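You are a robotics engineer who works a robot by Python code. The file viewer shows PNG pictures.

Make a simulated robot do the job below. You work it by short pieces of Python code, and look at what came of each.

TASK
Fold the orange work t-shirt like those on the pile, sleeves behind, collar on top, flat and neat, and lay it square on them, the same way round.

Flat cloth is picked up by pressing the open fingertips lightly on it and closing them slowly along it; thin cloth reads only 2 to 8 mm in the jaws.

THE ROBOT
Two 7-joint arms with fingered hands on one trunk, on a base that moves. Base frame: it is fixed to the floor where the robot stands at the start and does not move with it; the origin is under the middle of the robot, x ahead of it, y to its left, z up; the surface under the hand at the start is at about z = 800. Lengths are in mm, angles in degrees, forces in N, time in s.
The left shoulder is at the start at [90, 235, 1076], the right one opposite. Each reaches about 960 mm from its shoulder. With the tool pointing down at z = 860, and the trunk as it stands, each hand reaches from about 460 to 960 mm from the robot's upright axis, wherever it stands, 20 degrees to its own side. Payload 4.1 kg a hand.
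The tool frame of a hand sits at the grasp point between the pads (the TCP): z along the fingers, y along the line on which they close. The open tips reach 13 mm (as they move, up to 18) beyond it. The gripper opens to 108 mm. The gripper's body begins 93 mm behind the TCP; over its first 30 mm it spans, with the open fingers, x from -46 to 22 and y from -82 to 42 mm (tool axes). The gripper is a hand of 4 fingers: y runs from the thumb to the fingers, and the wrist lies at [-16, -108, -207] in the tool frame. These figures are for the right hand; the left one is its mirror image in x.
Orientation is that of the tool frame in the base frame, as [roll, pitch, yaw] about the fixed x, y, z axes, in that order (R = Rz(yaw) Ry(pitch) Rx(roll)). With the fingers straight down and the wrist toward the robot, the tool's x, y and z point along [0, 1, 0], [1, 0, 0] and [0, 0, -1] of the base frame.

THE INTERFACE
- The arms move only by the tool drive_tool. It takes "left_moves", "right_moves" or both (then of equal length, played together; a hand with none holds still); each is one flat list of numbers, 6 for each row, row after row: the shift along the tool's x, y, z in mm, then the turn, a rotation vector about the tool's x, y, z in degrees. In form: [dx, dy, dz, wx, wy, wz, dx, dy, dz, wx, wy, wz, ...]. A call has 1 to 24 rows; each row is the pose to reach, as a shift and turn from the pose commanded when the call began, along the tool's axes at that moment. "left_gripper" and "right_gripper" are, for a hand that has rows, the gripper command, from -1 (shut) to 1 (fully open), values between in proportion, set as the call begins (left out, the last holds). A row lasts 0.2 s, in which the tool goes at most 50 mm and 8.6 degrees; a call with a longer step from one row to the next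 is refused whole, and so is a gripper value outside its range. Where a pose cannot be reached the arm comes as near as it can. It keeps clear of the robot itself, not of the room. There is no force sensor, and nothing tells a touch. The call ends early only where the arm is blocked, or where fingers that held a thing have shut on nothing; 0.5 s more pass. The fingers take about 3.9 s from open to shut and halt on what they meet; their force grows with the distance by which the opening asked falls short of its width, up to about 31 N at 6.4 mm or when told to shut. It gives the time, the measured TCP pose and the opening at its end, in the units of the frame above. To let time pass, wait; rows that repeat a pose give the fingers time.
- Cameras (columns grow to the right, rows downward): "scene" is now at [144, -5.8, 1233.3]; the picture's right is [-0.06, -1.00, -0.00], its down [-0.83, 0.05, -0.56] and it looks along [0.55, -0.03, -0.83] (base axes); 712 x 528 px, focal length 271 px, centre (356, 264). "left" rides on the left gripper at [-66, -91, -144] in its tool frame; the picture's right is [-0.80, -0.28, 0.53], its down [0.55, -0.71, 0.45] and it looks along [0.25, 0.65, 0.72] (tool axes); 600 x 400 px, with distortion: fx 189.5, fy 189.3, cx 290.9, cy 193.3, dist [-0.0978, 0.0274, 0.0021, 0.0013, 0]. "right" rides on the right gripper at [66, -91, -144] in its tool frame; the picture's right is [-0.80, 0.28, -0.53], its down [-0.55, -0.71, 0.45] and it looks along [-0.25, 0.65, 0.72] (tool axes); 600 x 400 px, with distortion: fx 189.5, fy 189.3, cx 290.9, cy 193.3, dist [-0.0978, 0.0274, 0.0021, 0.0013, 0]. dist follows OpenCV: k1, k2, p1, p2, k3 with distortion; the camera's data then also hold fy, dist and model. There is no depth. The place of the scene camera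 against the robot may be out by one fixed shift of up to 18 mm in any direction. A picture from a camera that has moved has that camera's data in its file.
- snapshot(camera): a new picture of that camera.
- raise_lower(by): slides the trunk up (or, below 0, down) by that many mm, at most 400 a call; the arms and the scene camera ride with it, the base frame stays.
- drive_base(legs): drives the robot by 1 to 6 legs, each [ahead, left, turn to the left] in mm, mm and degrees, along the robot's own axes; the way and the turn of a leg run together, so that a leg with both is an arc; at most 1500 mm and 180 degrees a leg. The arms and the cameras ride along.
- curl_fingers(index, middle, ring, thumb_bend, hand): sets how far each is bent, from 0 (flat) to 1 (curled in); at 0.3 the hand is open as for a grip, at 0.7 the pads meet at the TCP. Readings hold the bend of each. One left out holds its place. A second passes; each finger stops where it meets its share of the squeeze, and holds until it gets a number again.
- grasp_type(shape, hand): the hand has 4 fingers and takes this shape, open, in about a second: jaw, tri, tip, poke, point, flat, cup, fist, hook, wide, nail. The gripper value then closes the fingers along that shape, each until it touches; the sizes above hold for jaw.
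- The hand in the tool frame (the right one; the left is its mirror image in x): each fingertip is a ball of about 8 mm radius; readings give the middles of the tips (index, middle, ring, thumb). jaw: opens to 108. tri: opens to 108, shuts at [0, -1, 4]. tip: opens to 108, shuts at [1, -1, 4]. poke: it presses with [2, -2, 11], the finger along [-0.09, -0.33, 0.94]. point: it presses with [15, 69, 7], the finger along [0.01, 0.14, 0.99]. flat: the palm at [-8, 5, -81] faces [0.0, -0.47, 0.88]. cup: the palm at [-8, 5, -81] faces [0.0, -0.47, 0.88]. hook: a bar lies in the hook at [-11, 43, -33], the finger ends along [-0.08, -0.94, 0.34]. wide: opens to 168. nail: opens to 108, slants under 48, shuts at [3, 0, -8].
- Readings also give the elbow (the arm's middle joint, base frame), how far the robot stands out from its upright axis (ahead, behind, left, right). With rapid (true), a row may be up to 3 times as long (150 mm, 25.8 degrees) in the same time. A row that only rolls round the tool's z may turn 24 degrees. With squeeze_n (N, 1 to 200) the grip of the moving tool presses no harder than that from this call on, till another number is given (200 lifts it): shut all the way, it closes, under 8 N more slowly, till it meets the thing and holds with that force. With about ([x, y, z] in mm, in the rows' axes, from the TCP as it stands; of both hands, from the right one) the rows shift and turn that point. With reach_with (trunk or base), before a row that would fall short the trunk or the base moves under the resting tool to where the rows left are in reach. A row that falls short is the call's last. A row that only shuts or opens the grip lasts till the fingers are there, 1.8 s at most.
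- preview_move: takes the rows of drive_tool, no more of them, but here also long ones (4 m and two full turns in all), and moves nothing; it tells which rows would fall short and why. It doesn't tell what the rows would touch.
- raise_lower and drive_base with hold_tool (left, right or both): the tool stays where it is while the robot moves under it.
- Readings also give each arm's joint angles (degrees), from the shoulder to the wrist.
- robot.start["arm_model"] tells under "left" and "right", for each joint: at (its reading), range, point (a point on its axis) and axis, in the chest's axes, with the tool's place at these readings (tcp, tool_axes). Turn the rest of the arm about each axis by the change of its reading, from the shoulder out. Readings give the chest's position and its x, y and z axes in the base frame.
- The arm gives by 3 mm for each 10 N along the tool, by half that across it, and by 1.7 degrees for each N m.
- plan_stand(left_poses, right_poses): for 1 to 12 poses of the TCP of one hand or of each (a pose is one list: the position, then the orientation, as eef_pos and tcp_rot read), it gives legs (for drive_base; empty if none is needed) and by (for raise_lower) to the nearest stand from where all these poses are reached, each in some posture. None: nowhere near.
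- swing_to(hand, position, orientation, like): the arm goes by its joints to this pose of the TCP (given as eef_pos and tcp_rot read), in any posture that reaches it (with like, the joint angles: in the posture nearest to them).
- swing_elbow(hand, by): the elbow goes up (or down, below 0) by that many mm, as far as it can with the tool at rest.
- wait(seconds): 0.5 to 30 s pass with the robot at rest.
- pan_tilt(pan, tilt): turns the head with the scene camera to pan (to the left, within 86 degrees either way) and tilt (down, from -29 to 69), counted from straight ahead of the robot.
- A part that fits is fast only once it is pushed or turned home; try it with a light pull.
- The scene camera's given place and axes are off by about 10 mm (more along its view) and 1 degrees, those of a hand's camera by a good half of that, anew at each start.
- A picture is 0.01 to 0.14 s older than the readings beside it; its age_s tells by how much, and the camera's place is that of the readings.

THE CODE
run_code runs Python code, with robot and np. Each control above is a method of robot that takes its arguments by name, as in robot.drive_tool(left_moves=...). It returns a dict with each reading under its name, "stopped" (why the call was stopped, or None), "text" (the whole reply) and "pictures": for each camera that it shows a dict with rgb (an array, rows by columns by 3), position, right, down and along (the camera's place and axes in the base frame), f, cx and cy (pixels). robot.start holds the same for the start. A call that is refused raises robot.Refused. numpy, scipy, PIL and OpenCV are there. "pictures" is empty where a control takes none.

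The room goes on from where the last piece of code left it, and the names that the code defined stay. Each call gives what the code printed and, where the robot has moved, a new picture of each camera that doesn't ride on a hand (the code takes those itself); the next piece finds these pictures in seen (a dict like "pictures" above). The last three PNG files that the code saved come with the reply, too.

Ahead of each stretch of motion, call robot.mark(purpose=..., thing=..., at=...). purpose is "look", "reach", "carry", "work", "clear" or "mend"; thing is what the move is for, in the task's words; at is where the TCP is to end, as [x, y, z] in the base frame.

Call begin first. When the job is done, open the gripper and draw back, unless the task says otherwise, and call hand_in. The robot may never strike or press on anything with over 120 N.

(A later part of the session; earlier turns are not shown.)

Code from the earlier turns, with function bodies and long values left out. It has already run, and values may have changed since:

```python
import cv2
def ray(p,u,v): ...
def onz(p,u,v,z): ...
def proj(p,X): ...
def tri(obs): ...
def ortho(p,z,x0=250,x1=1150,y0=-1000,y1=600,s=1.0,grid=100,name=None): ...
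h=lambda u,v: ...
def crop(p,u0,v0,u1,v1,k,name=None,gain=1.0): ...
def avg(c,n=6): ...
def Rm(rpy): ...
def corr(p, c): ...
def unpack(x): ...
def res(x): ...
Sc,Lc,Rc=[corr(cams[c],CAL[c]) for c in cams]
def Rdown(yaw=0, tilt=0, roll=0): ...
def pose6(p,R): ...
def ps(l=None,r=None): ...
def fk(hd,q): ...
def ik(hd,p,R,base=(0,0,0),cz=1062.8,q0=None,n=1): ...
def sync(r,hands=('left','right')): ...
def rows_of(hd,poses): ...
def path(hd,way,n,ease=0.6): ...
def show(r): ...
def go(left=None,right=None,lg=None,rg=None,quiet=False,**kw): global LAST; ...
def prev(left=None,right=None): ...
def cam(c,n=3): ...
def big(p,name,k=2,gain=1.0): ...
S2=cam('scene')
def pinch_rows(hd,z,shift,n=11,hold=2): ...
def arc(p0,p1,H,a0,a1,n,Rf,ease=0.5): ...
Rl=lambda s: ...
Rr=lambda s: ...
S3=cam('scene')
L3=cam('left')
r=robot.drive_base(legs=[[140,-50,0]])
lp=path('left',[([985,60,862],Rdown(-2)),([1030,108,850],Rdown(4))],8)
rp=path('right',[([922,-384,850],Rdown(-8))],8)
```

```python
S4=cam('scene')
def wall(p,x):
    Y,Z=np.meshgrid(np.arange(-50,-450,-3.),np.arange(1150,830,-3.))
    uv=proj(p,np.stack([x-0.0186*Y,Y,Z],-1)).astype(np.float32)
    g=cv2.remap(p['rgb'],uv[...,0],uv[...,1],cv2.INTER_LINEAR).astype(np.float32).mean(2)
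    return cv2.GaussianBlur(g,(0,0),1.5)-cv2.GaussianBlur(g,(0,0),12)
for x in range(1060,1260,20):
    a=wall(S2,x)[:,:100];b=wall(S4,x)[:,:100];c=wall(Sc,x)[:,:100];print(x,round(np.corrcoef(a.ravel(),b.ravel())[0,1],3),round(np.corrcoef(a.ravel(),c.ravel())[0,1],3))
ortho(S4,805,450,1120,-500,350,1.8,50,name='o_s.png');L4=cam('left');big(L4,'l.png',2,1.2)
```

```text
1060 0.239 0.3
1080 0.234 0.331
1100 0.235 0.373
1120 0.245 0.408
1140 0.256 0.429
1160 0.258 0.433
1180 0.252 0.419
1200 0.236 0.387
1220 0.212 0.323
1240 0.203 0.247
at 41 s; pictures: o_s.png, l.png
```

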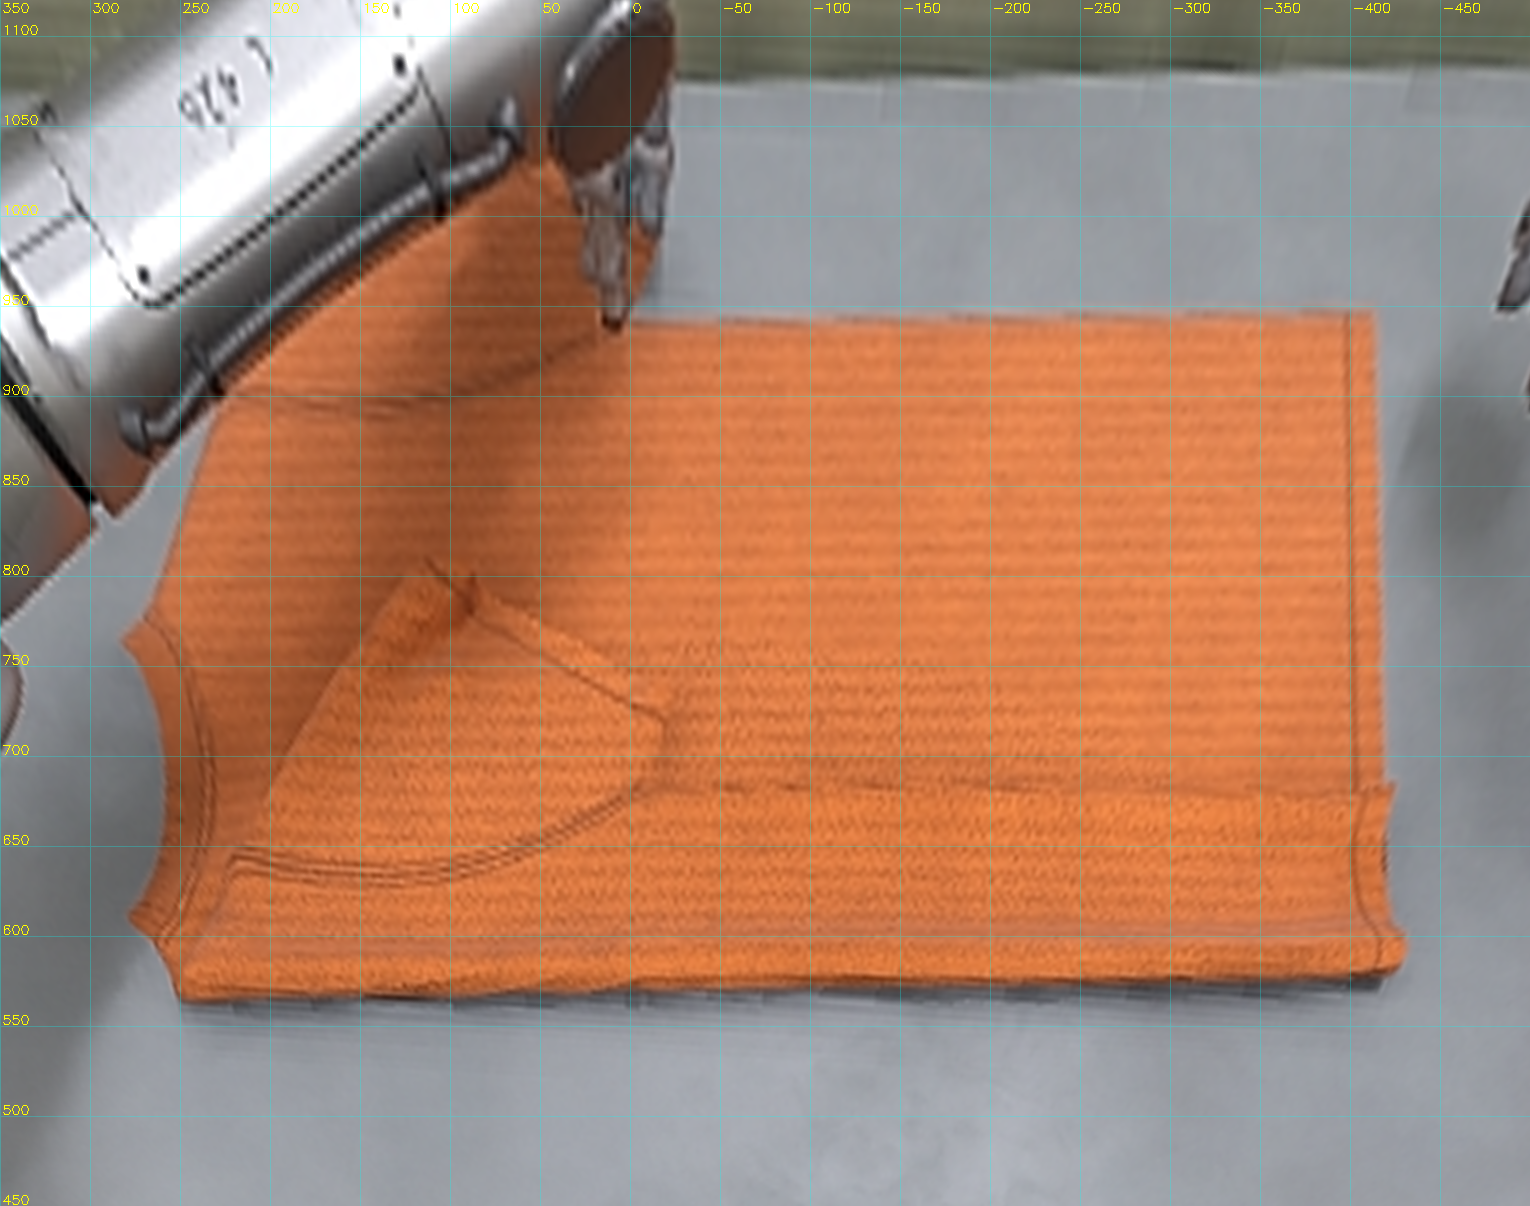

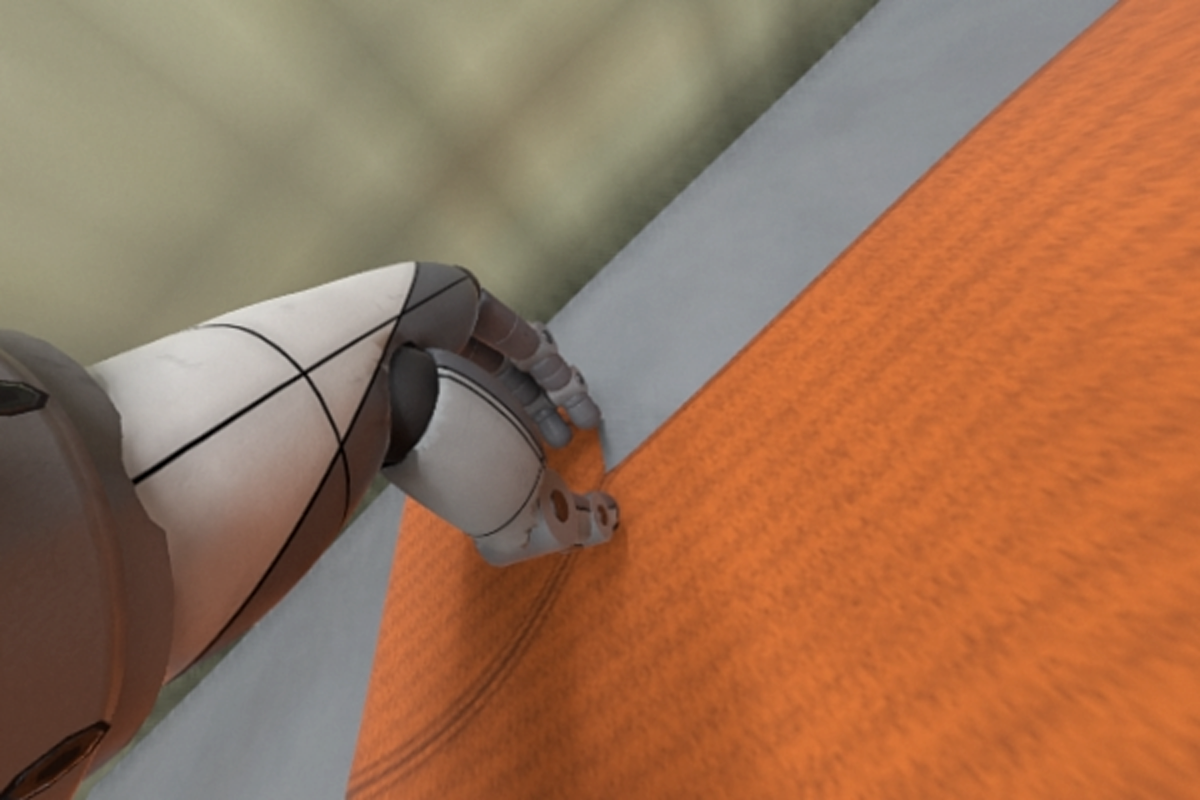

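```python
lp=path('left',[([985,58,852],Rdown(-2)),([1030,108,838],Rdown(4))],8);rp=path('right',[([920,-384,838],Rdown(-8))],8)
r=go(lp,rp)
L4=cam('left');R4=cam('right');ortho(L4,803,920,1120,0,220,4,50,name='o_l.png');ortho(R4,803,820,1020,-480,-260,4,50,name='o_r.png');big(L4,'l.png',2,1.2)
```

```text
t 43.0 stopped None base [141.7, -48.1, -0.0] chest [145.6, -51.1, 1115.5]
left [1030.3  107.7  837.5] err [ 0.3 -0.3 -0.5] [-0.2  0.3 -0.1] open 33.2 bend [0.58, 0.58, 0.58, 0.58] q [70.4, 24.6, -55.5, 51.2, 43.1, -62.7, 46.1] elbow [597.0, 240.0, 1030.0]
    tips tool [[-9.3, 23.7, 4.0], [10.3, 24.2, 4.4], [28.3, 23.8, 0.0], [2.3, -25.3, 3.4]] base [[1054.6, 100.0, 833.4], [1053.7, 119.6, 832.9], [1052.1, 137.6, 837.3], [1004.9, 108.3, 834.2]]
right [ 919.7 -383.7  837.4] err [-0.3  0.3 -0.6] [0.2 0.3 0.3] open 33.4 bend [0.58, 0.58, 0.58, 0.58] q [56.4, 53.4, -41.5, 70.0, -126.9, 65.2, -148.4] elbow [508.0, -533.0, 1036.0]
    tips tool [[8.7, 24.4, 3.6], [-9.9, 23.9, 3.6], [-27.2, 25.5, 0.8], [-2.6, -24.9, 3.1]] base [[945.0, -378.3, 833.7], [942.0, -396.7, 833.6], [941.3, -414.1, 836.4], [894.7, -382.9, 834.4]]
at 43 s; pictures: scene, o_l.png, o_r.png, l.png
```

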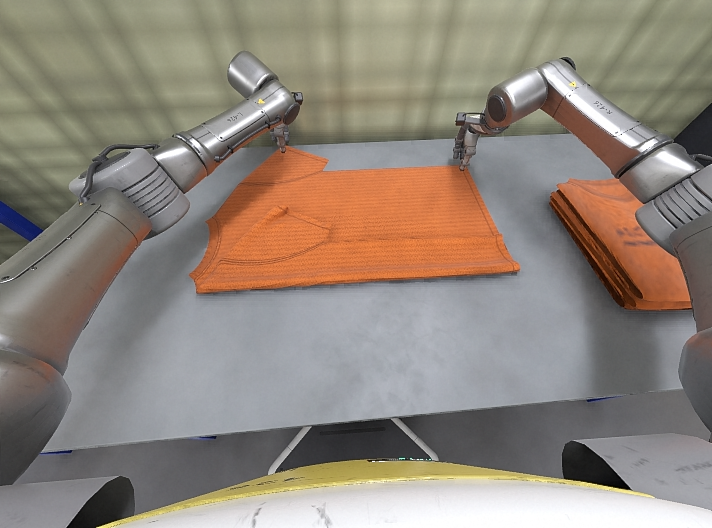

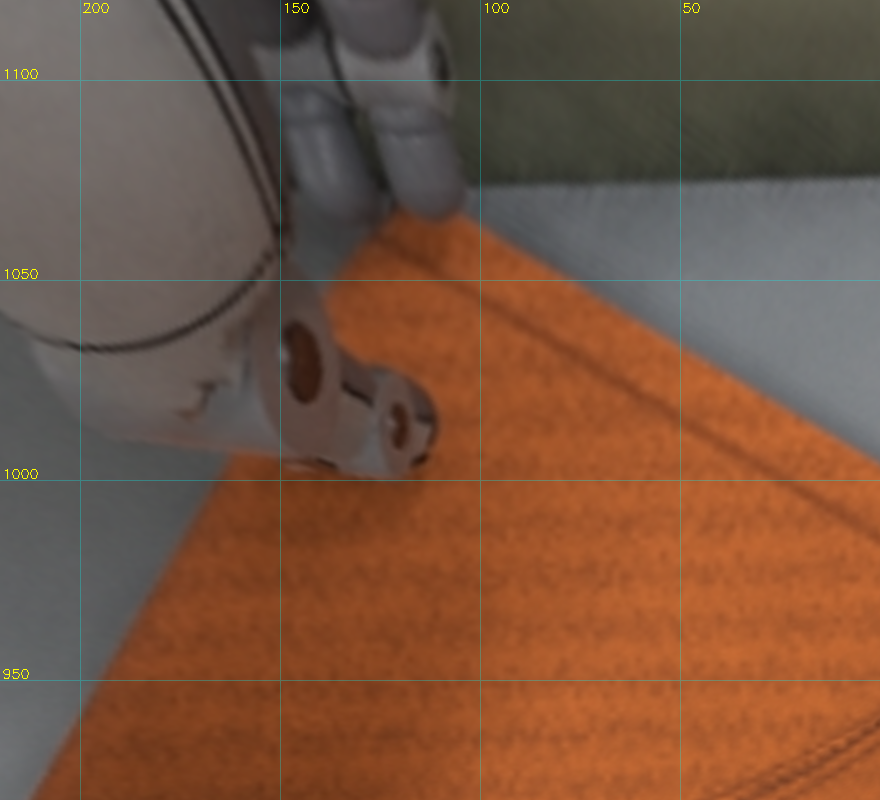

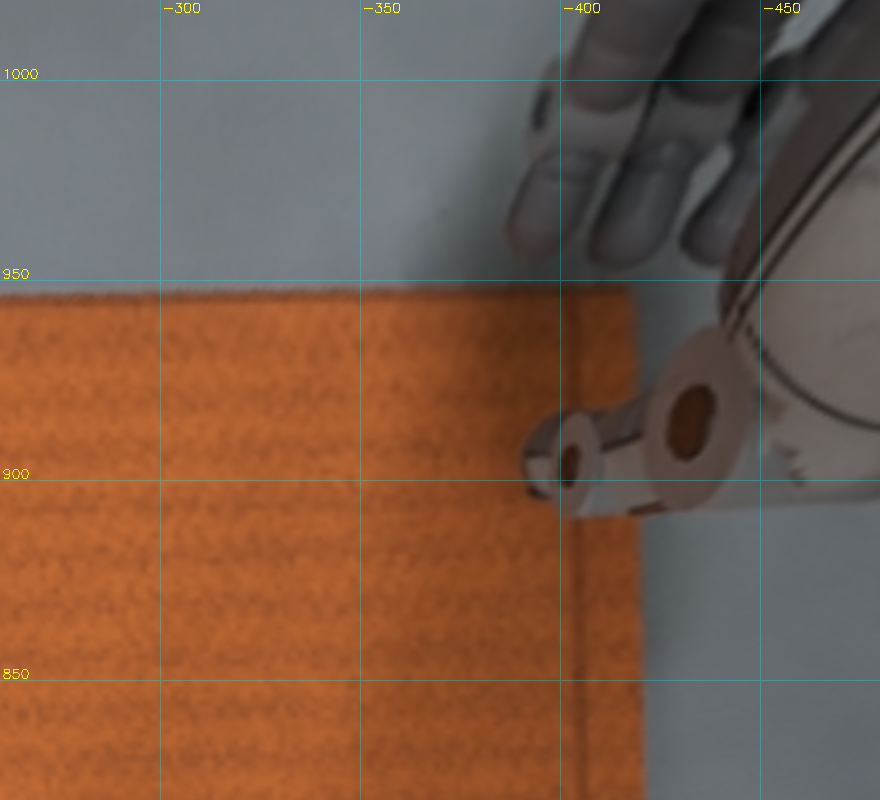

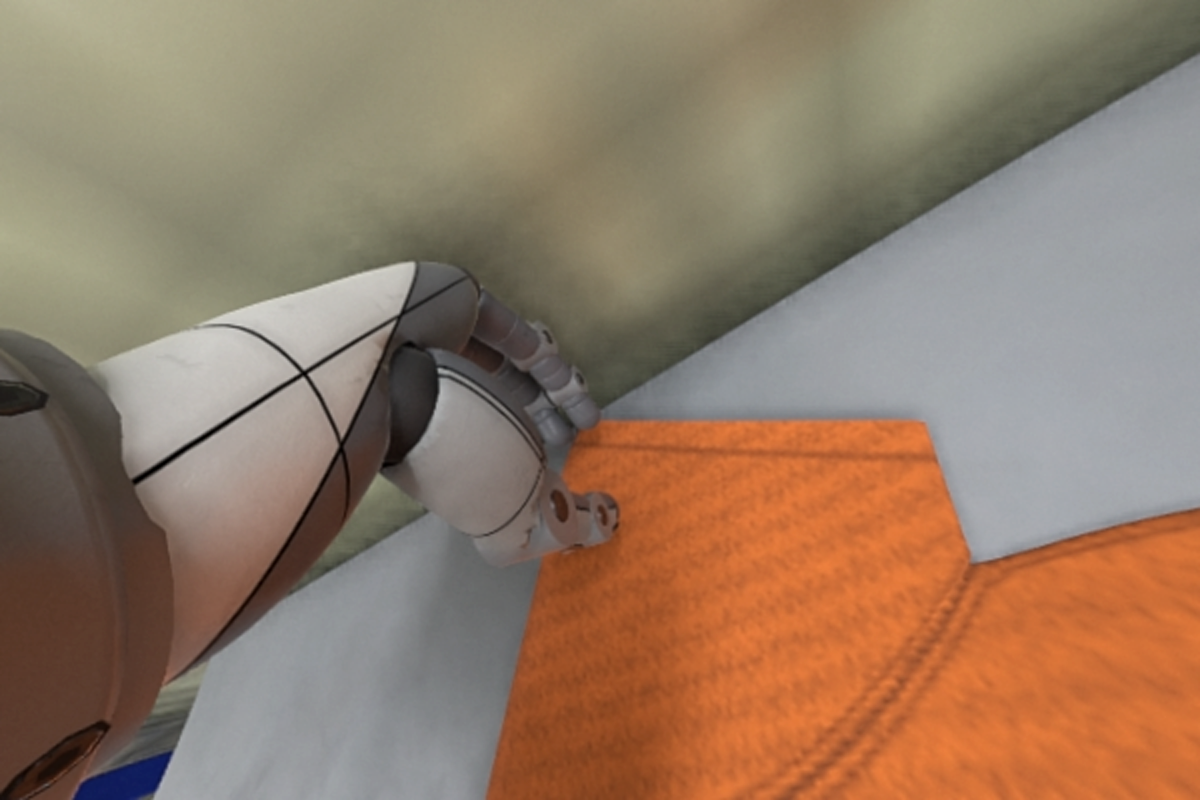

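```python
r=go(path('left',[([1033,108,811.5],Rdown(4))],4,1),path('right',[([917,-388,811.5],Rdown(-4))],4,1))
robot.mark(purpose='work',thing='orange t-shirt, pinch far sleeve and far hem corner',at=[1018,107,811])
r=go(pinch_rows('left',810.5,-15,6,2),pinch_rows('right',810.5,-15,6,2),lg=-1,rg=-1)
L3=cam('left');R3=cam('right')
crop(L3,200,130,400,320,5,'c1.png',1.4);crop(R3,180,150,380,330,5,'c2.png',1.4);
```

```text
t 44.3 stopped None base [141.7, -48.1, -0.0] chest [143.9, -51.0, 1115.7]
left [1034.   107.9  814.9] err [ 1.  -0.1  3.4] [-0.2 -0.  -0.1] open 31.7 bend [0.59, 0.58, 0.58, 0.58] q [69.8, 22.5, -56.1, 46.7, 42.6, -59.1, 45.0] elbow [596.0, 227.1, 1022.0]
    tips tool [[-8.7, 23.4, 3.4], [10.3, 24.2, 4.4], [28.3, 23.8, 0.0], [2.3, -25.3, 3.4]] base [[1057.9, 100.8, 811.5], [1057.4, 119.8, 810.5], [1055.8, 137.8, 814.8], [1008.6, 108.5, 811.5]]
right [ 917.1 -387.8  813.7] err [0.1 0.2 2.2] [-0.1  0.1  0.2] open 33.6 bend [0.58, 0.58, 0.58, 0.58] q [54.3, 53.1, -42.0, 68.5, -125.2, 60.9, -153.6] elbow [502.0, -535.0, 1025.0]
    tips tool [[8.7, 24.4, 3.6], [-9.9, 23.9, 3.6], [-27.2, 25.5, 0.8], [-1.3, -24.3, 3.2]] base [[942.0, -380.7, 810.0], [940.3, -399.3, 810.1], [940.7, -416.6, 812.9], [892.8, -387.5, 810.5]]
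t 46.4 stopped None base [141.6, -48.1, -0.0] chest [143.0, -50.9, 1115.2]
left [1018.4  107.1  814.1] err [0.4 0.1 3.6] [-0.1 -0.  -0.1] open 0.0 bend [0.7, 0.71, 0.72, 0.7] q [67.9, 25.4, -57.0, 54.2, 41.5, -61.7, 48.8] elbow [591.0, 250.0, 1014.0]
    tips tool [[-9.5, 0.8, 3.6], [11.7, 1.4, 4.4], [26.5, 0.0, 0.2], [-1.0, -0.9, 2.6]] base [[1019.8, 97.7, 810.5], [1019.0, 118.9, 809.7], [1016.6, 133.5, 813.9], [1017.6, 106.0, 811.5]]
right [ 903.  -386.8  814.4] err [1.  0.2 3.9] [-0.1 -0.1  0.2] open 0.0 bend [0.69, 0.71, 0.72, 0.7] q [53.1, 54.8, -42.0, 72.4, -125.5, 61.5, -151.3] elbow [493.0, -545.0, 1025.0]
    tips tool [[8.3, 3.2, 4.1], [-10.8, 2.7, 3.8], [-27.3, -0.7, -0.1], [0.7, -10.1, 4.5]] base [[906.7, -378.7, 810.3], [905.0, -397.8, 810.6], [900.5, -414.0, 814.5], [893.0, -385.4, 809.9]]
at 47 s; pictures: scene, c1.png, c2.png
```

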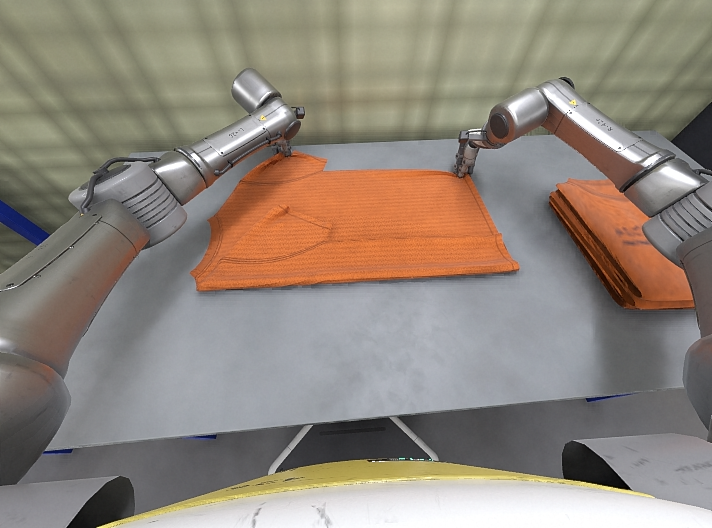

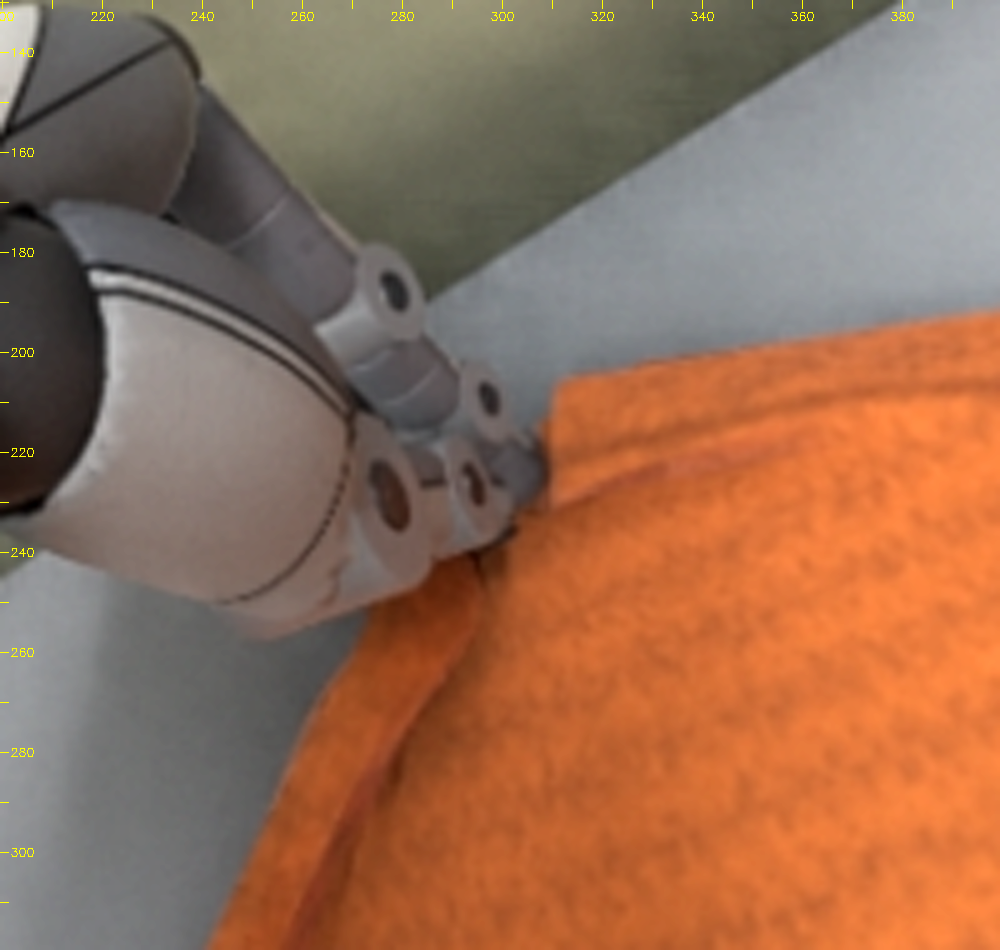

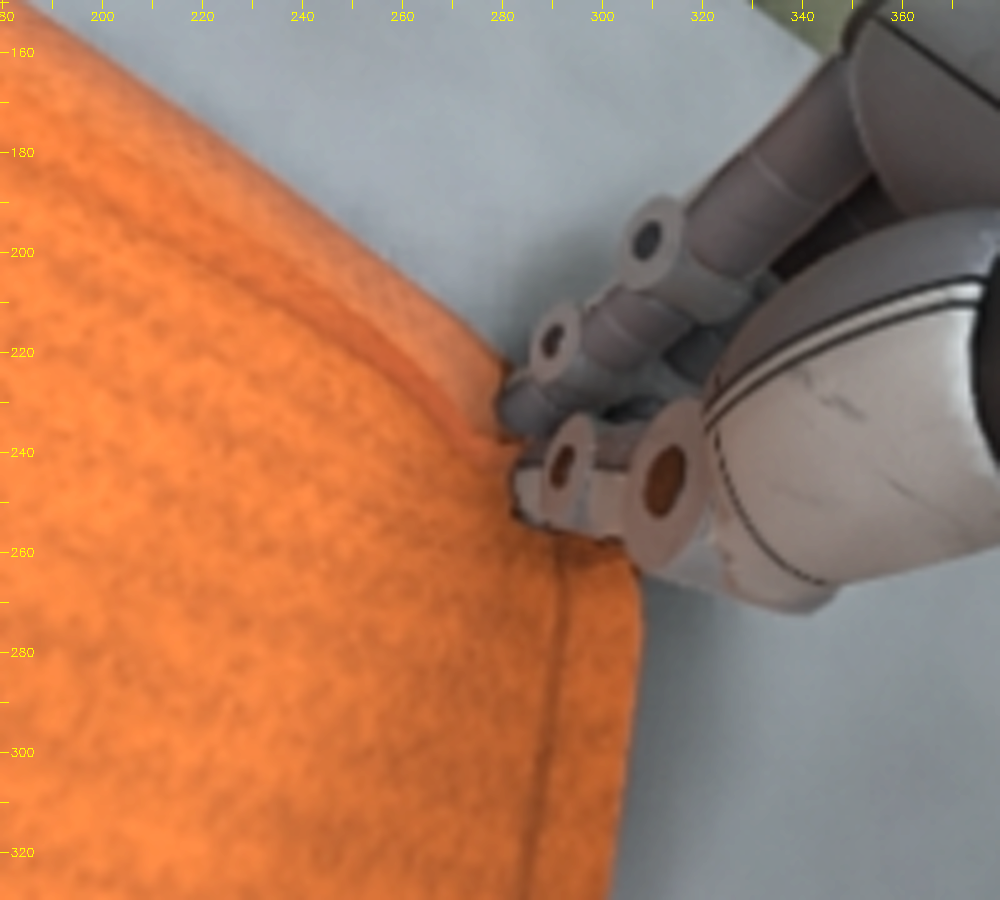

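```python
A_l=([1018,107,814],[643,101,829],138);A_r=([903,-387,814],[783,-389,828],44)
Rl=lambda s:Rdown(4-8*s,12*s);Rr=lambda s:Rdown(-4,12*s)
lp=arc(*A_l,0,55,9,Rl);rp=arc(*A_r,0,55,9,Rr)
t=prev(lp+arc(*A_l,55,180,14,Rl),rp+arc(*A_r,55,180,14,Rr))
if 'every row is in reach' in t:
    robot.mark(purpose='work',thing='orange t-shirt, fold the far side over',at=A_l[1])
    r=go(lp,rp)
    S3=cam('scene');L3=cam('left');R3=cam('right');big(L3,'l.png',2,1.2);big(R3,'r.png',2,1.2)
```

```text
every row is in reach
left fingertips at the last pose, as now bent (base frame): [[646.0, 91.0, 825.0], [645.0, 112.0, 825.0], [645.0, 128.0, 829.0], [642.0, 99.0, 827.0]]
right fingertips at the last pose, as now bent (base frame): [[788.0, -379.0, 824.0], [786.0, -399.0, 825.0], [781.0, -416.0, 828.0], [776.0, -388.0, 822.0]]
t 49.1 stopped None base [141.7, -48.1, -0.0] chest [144.8, -50.8, 1115.1]
left [937.8 105.9 929.4] err [-0.2  0.2 -0.8] [ 0.1  0.1 -0.1] open 0.0 bend [0.69, 0.71, 0.72, 0.7] q [65.2, 39.1, -51.1, 89.7, 39.9, -80.2, 57.8] elbow [569.0, 340.0, 1034.0]
    tips tool [[-9.2, 3.3, 4.9], [10.8, 0.9, 4.0], [26.5, 0.0, 0.2], [-2.3, 0.2, 2.4]] base [[941.6, 96.8, 924.7], [938.7, 116.7, 925.5], [937.1, 132.4, 929.2], [938.2, 103.6, 927.0]]
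right [ 877.6 -387.2  853. ] err [ 0.2  0.2 -0. ] [0.  0.3 0.2] open 0.0 bend [0.7, 0.71, 0.72, 0.7] q [51.2, 60.2, -39.3, 83.5, -126.7, 64.1, -145.8] elbow [470.0, -571.0, 1038.0]
    tips tool [[9.4, 3.2, 5.0], [-11.7, 3.6, 5.1], [-27.3, -0.7, -0.1], [0.9, -8.7, 4.4]] base [[881.7, -378.1, 848.2], [880.7, -399.1, 848.1], [875.1, -414.4, 853.1], [869.3, -385.7, 848.1]]
at 52 s; pictures: scene, l.png, r.png
```

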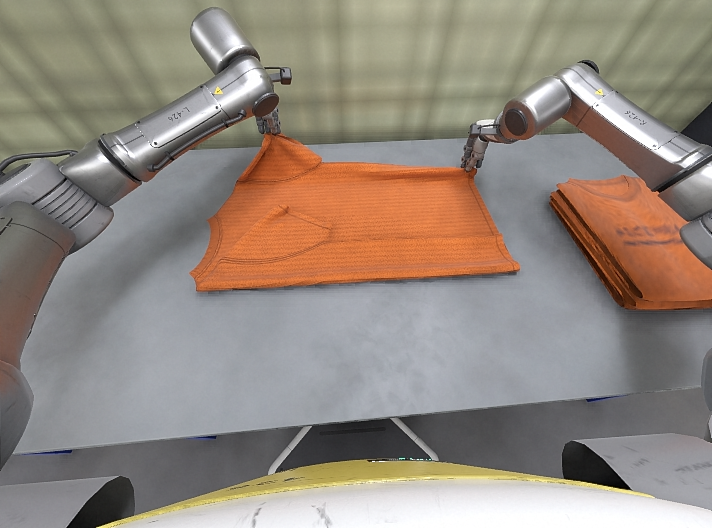

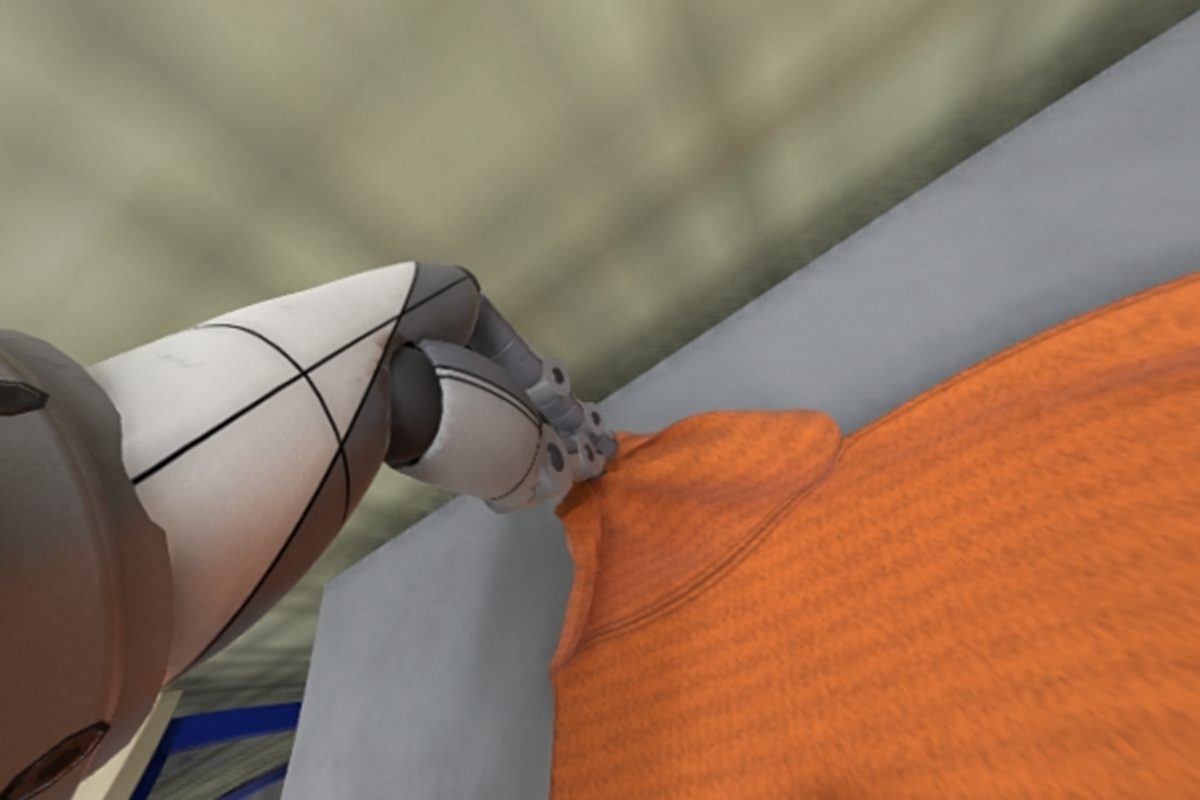

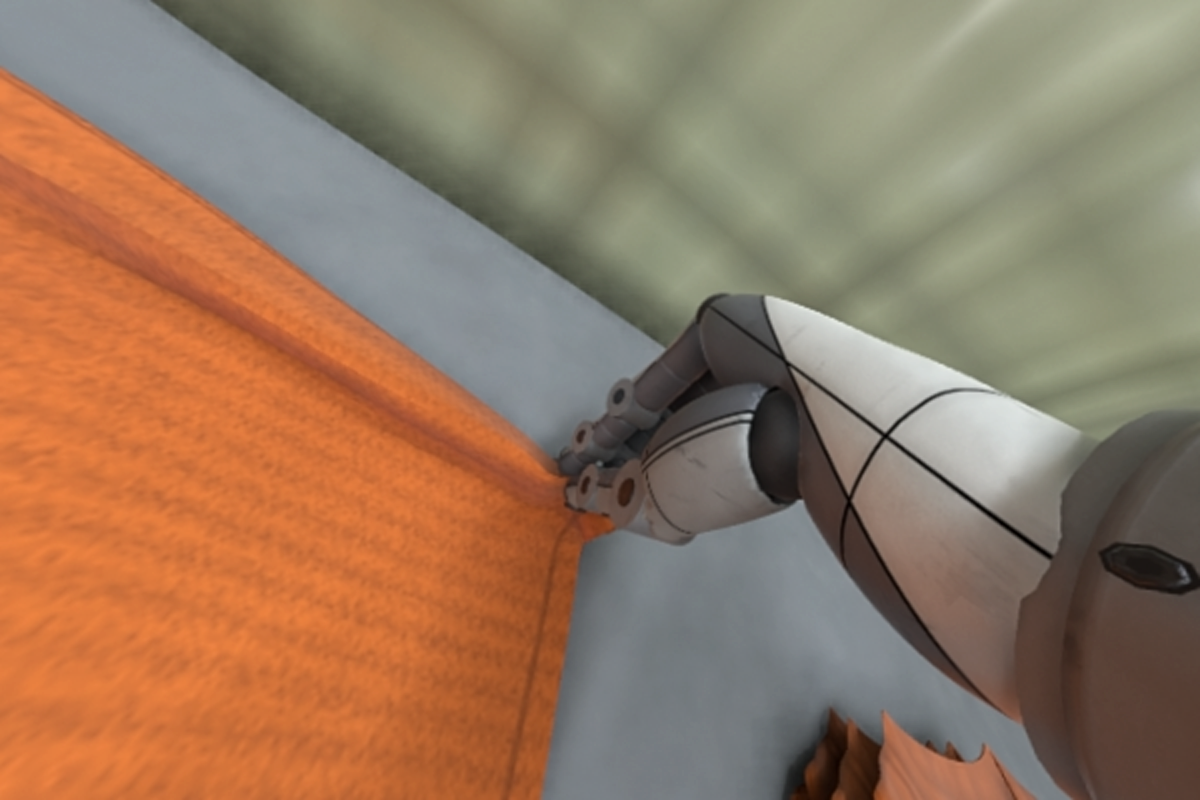

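```python
A_l=([1018,107,814],[643,101,829],148);A_r=([903,-387,814],[783,-389,828],48)
lp=arc(*A_l,55,174,17,Rl);rp=arc(*A_r,55,174,17,Rr)
r=go(lp,rp)
S3=cam('scene');L3=cam('left');R3=cam('right');big(L3,'l.png',2,1.2);big(R3,'r.png',2,1.2);ortho(S3,812,450,1000,-500,350,1.8,50,name='o_s.png');
```

```text
t: 58.4
left_eef_pos: [663.6, 100.9, 896.8]
left_tcp_rot: [169.4, 0.3, 86.9]
left_opening: 0.0
left_shape: jaw
left_bend: [0.69, 0.71, 0.72, 0.7]
left_fingertips: [[-9.2, 3.3, 4.9], [10.8, 0.9, 4.0], [26.5, 0.0, 0.2], [-2.3, 0.2, 2.4]]
left_joint angles: [32.5, 37.2, -40.8, 144.6, 13.7, -108.2, 61.7]
left_elbow: [439.0, 382.0, 869.0]
right_eef_pos: [789.1, -389.4, 847.5]
right_tcp_rot: [170.0, -0.4, 86.2]
right_opening: 0.0
right_shape: jaw
right_bend: [0.7, 0.71, 0.72, 0.7]
right_fingertips: [[9.4, 3.2, 5.0], [-11.7, 3.6, 5.1], [-27.3, -0.7, -0.1], [0.9, -8.7, 4.4]]
right_joint angles: [39.4, 70.2, -35.4, 106.9, -134.8, 62.3, -130.4]
right_elbow: [398.0, -621.0, 1042.0]
left joints allow a turn about the tool's z of: [280.0, -10.0]
right joints allow a turn about the tool's z of: [320.0, -20.0]
trunk travel left (down, up): [-623.0, 317.0]
robot x, y, heading: [141.7, -48.2, -0.0]
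stands out: [690.0, 290.0, 510.0, 650.0]
chest position: [143.3, -53.3, 1115.7]
chest axes: [[1.0, -0.0017, -0.0035], [0.0017, 1.0, 0.0029], [0.0035, -0.0029, 1.0]]
head pan, tilt: [-3.4, 56.1]
stopped in row 15 (left hand): the arm was blocked; the commanded pose is now the measured one
t 58.4 stopped stopped in row 15 (left hand): the arm was blocked; the commanded pose is now the measured one base [141.7, -48.2, -0.0] chest [143.3, -53.3, 1115.7]
left [663.6 100.9 896.8] err [19.6 -0.1 52.4] [-0.2  1.   0.6] open 0.0 bend [0.69, 0.71, 0.72, 0.7] q [32.5, 37.2, -40.8, 144.6, 13.7, -108.2, 61.7] elbow [439.0, 382.0, 869.0]
    tips tool [[-9.2, 3.3, 4.9], [10.8, 0.9, 4.0], [26.5, 0.0, 0.2], [-2.3, 0.2, 2.4]] base [[667.2, 91.5, 892.6], [665.8, 111.6, 893.0], [665.1, 127.4, 896.5], [664.1, 98.6, 894.5]]
right [ 789.1 -389.4  847.5] err [ 5.8 -0.4 14.5] [0.5 1.6 0.2] open 0.0 bend [0.7, 0.71, 0.72, 0.7] q [39.4, 70.2, -35.4, 106.9, -134.8, 62.3, -130.4] elbow [398.0, -621.0, 1042.0]
    tips tool [[9.4, 3.2, 5.0], [-11.7, 3.6, 5.1], [-27.3, -0.7, -0.1], [0.9, -8.7, 4.4]] base [[793.7, -380.3, 843.2], [792.7, -401.3, 843.0], [786.6, -416.6, 847.3], [781.4, -387.9, 841.7]]
at 60 s; pictures: scene, l.png, r.png, o_s.png
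```

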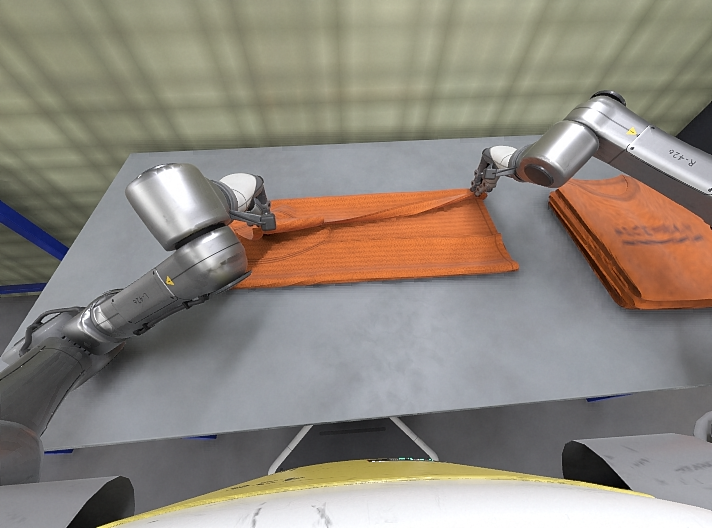

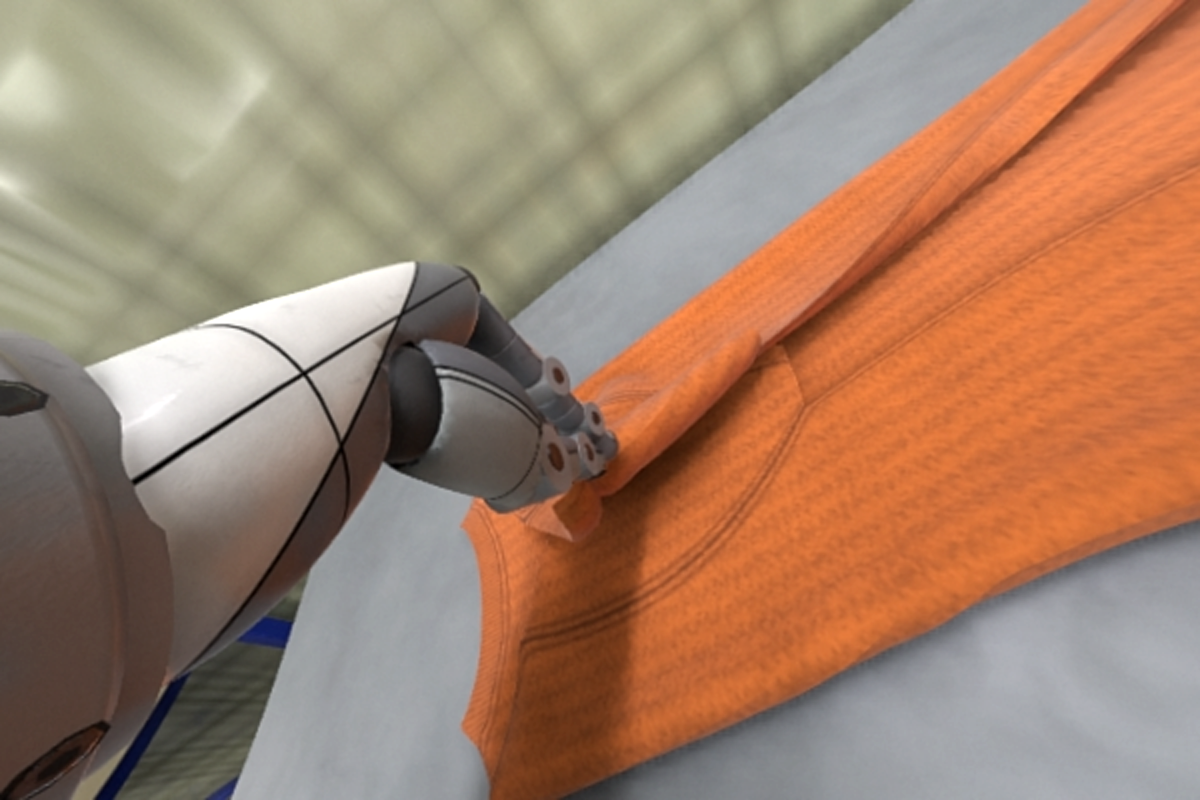

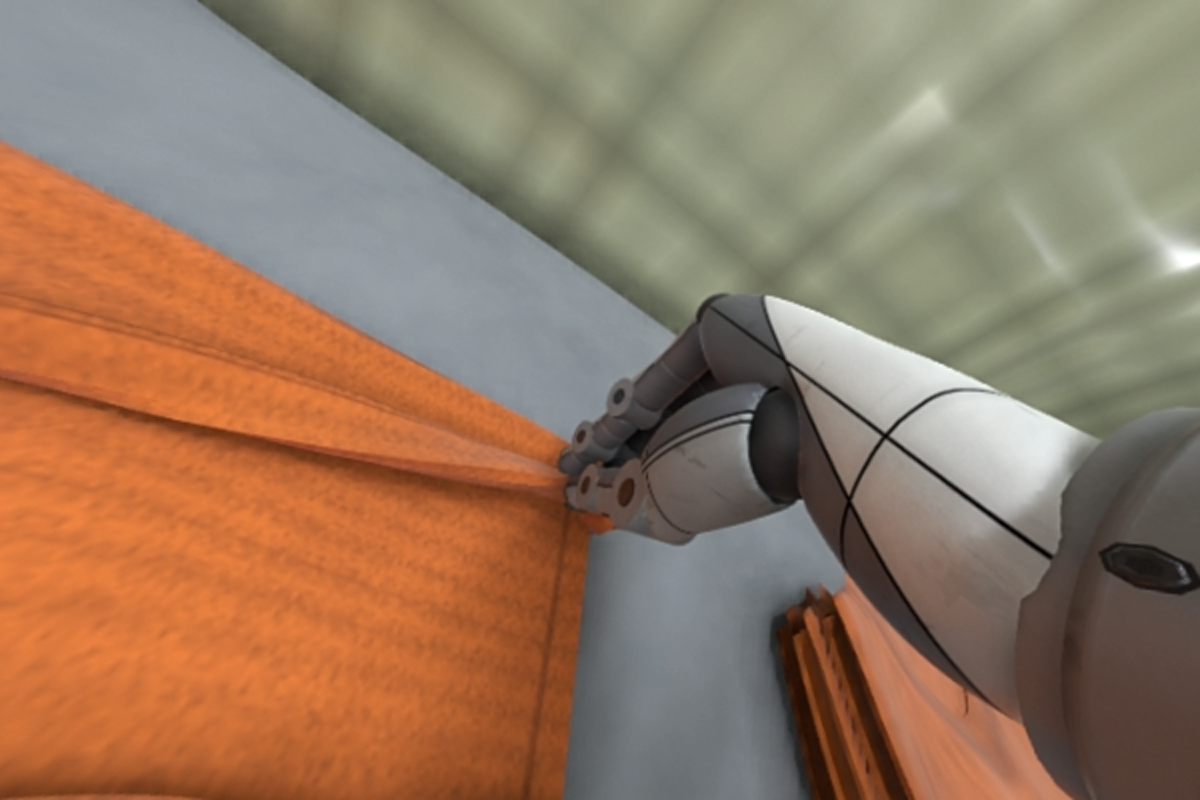

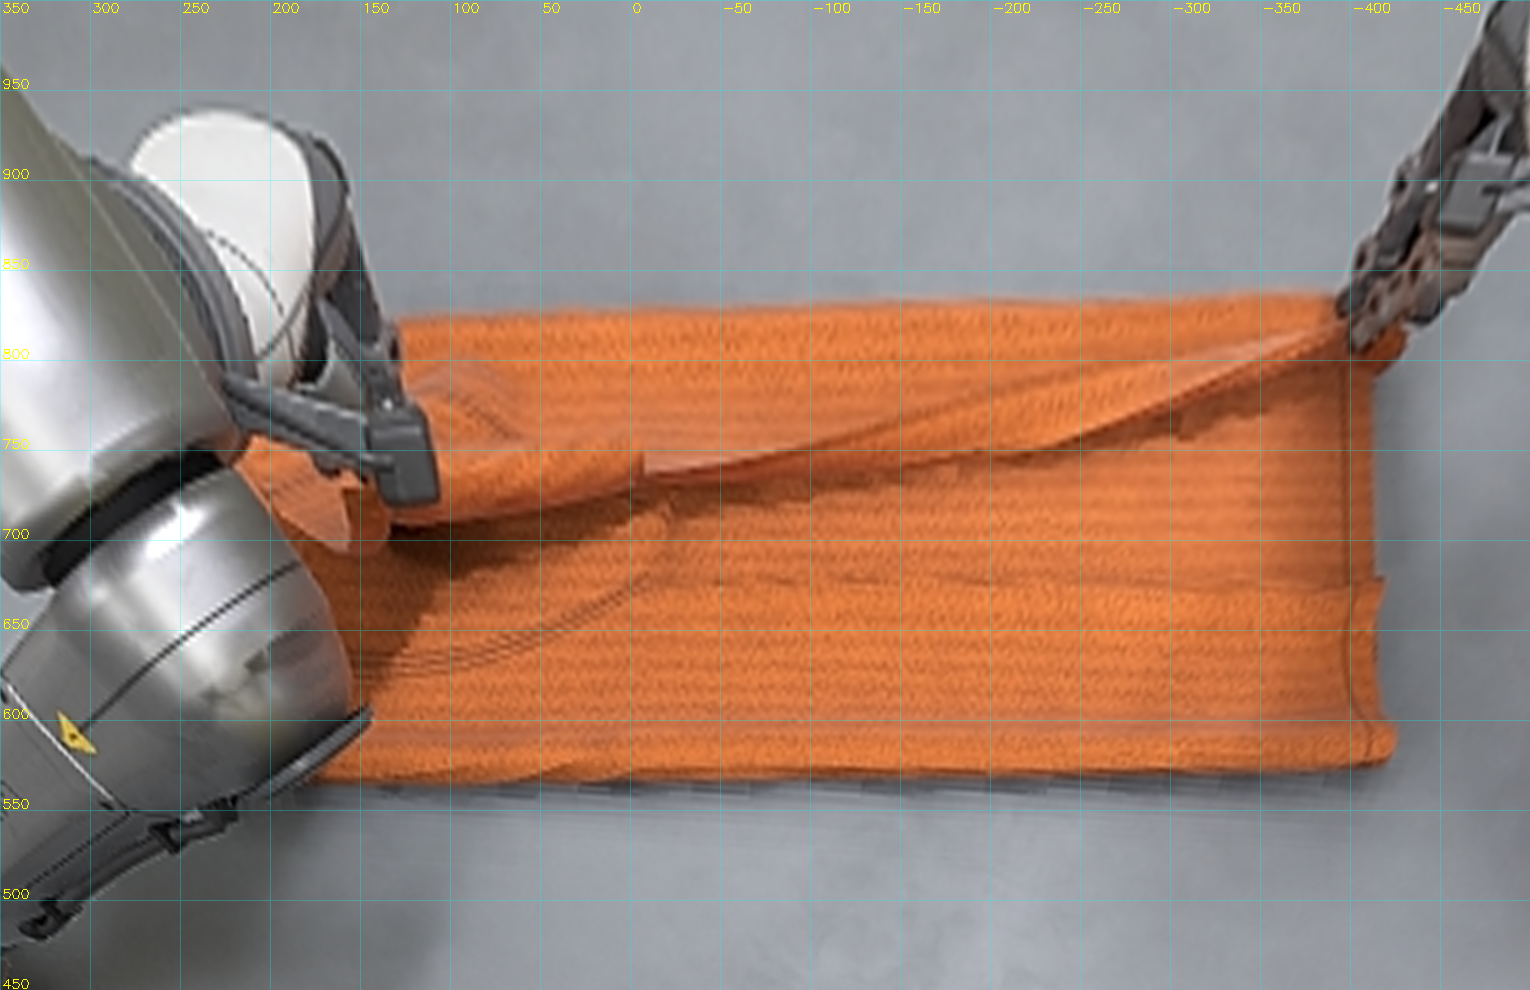

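```python
sync(r)
robot.mark(purpose='mend',thing='left elbow, lift it clear of the table',at=[664,101,897])
r=robot.swing_elbow(hand='left',by=120);show(r)
r=robot.raise_lower(by=170,hold_tool='both');show(r);sync(r)
```

```text
t 60.9 stopped None base [141.7, -48.1, -0.0] chest [143.1, -53.1, 1115.7]
left [663.3 101.3 896.8] err [-0.3  0.4  0. ] [0. 0. 0.] open 0.0 bend [0.69, 0.71, 0.72, 0.7] q [32.5, 37.2, -40.9, 144.6, 13.6, -108.2, 61.7] elbow [439.0, 382.0, 869.0]
    tips tool [[-9.2, 3.3, 4.9], [10.8, 0.9, 4.0], [26.5, 0.0, 0.2], [-2.3, 0.2, 2.4]] base [[666.9, 91.9, 892.6], [665.5, 112.0, 893.0], [664.8, 127.8, 896.5], [663.8, 99.0, 894.5]]
right [ 789.  -389.   848.1] err [-0.1  0.4  0.6] [0. 0. 0.] open 0.0 bend [0.7, 0.71, 0.72, 0.7] q [39.4, 70.2, -35.4, 106.9, -134.8, 62.4, -130.3] elbow [398.0, -621.0, 1042.0]
    tips tool [[9.4, 3.2, 5.0], [-11.7, 3.6, 5.1], [-27.3, -0.7, -0.1], [0.9, -8.7, 4.4]] base [[793.6, -379.9, 843.8], [792.6, -400.9, 843.6], [786.5, -416.2, 847.9], [781.3, -387.5, 842.3]]
t 61.9 stopped the arm was blocked; the commanded pose is now the measured one base [141.6, -48.1, -0.0] chest [142.3, -52.9, 1115.7]
left [664.2 104.  899.3] err [0.6 3.1 2.5] [ 0.3 -0.3  0.1] open 0.0 bend [0.69, 0.71, 0.72, 0.7] q [32.5, 37.1, -40.4, 144.6, 13.4, -108.4, 61.1] elbow [439.0, 382.0, 869.0]
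    tips tool [[-9.2, 3.3, 4.9], [10.8, 0.9, 4.0], [26.5, 0.0, 0.2], [-2.3, 0.2, 2.4]] base [[667.9, 94.6, 895.1], [666.4, 114.7, 895.5], [665.6, 130.5, 899.1], [664.7, 101.7, 897.0]]
right [ 788.6 -389.1  848.5] err [-0.5  0.3  1. ] [0. 0. 0.] open 0.0 bend [0.7, 0.71, 0.72, 0.7] q [39.4, 70.2, -35.4, 106.8, -134.7, 62.3, -130.4] elbow [398.0, -621.0, 1042.0]
    tips tool [[9.4, 3.2, 5.0], [-11.7, 3.6, 5.1], [-27.3, -0.7, -0.1], [0.9, -8.7, 4.4]] base [[793.2, -380.0, 844.2], [792.2, -401.0, 844.0], [786.1, -416.3, 848.3], [780.9, -387.6, 842.7]]
at 62 s; pictures: scene
```

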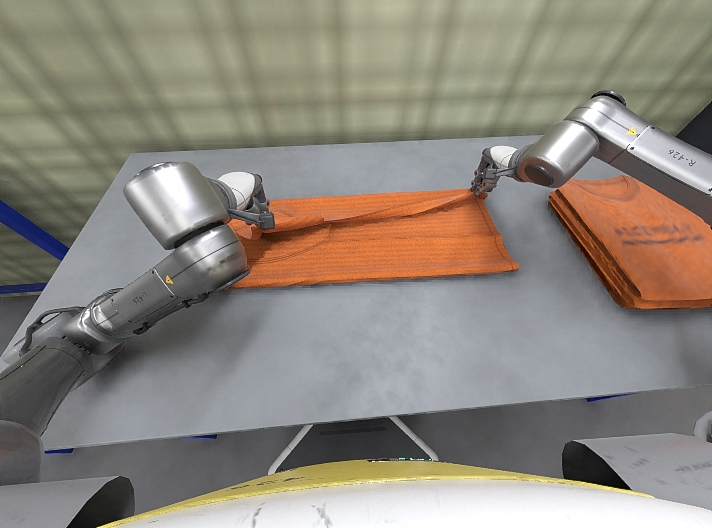

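```python
print(r['text'][-400:])
lp=path('left',[([712,103,935],Rdown(-2,0))],5,0.6)
prev(lp)
robot.mark(purpose='mend',thing='left elbow, lift it clear of the table',at=[712,103,935])
r=go(lp)
```

```text
-130.4]
right_elbow: [398.0, -621.0, 1042.0]
trunk travel left (down, up): [-623.0, 317.0]
robot x, y, heading: [141.6, -48.1, -0.0]
stands out: [690.0, 290.0, 510.0, 650.0]
chest position: [142.3, -52.9, 1115.7]
chest axes: [[1.0, -0.0012, -0.0027], [0.0012, 1.0, 0.0027], [0.0027, -0.0027, 1.0]]
head pan, tilt: [-3.4, 56.1]
stopped: the arm was blocked; the commanded pose is now the measured one
every row is in reach
left fingertips at the last pose, as now bent (base frame): [[715.0, 93.0, 929.0], [714.0, 114.0, 930.0], [713.0, 130.0, 934.0], [712.0, 101.0, 932.0]]
t 66.5 stopped None base [141.6, -48.1, -0.0] chest [143.7, -50.9, 1116.3]
left [712.2 103.4 933.9] err [ 0.2  0.4 -1.1] [0.1 0.2 0. ] open 0.0 bend [0.69, 0.71, 0.72, 0.7] q [46.0, 39.9, -35.8, 134.1, 37.4, -111.5, 65.4] elbow [503.0, 380.0, 940.0]
    tips tool [[-9.2, 3.3, 4.9], [10.8, 0.9, 4.0], [26.5, 0.0, 0.2], [-2.3, 0.2, 2.4]] base [[715.2, 94.1, 929.0], [713.5, 114.2, 929.9], [713.1, 129.9, 933.7], [712.3, 101.1, 931.5]]
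right [ 789.1 -388.4  848.7] err [0.5 0.7 0.2] [-0.1  0.   0. ] open 0.0 bend [0.7, 0.71, 0.72, 0.7] q [39.3, 70.3, -35.4, 106.9, -134.7, 62.2, -130.4] elbow [397.0, -621.0, 1043.0]
    tips tool [[9.4, 3.2, 5.0], [-11.7, 3.6, 5.1], [-27.3, -0.7, -0.1], [0.9, -8.7, 4.4]] base [[793.7, -379.3, 844.4], [792.7, -400.3, 844.2], [786.6, -415.6, 848.5], [781.4, -387.0, 842.9]]
at 67 s; pictures: scene
```

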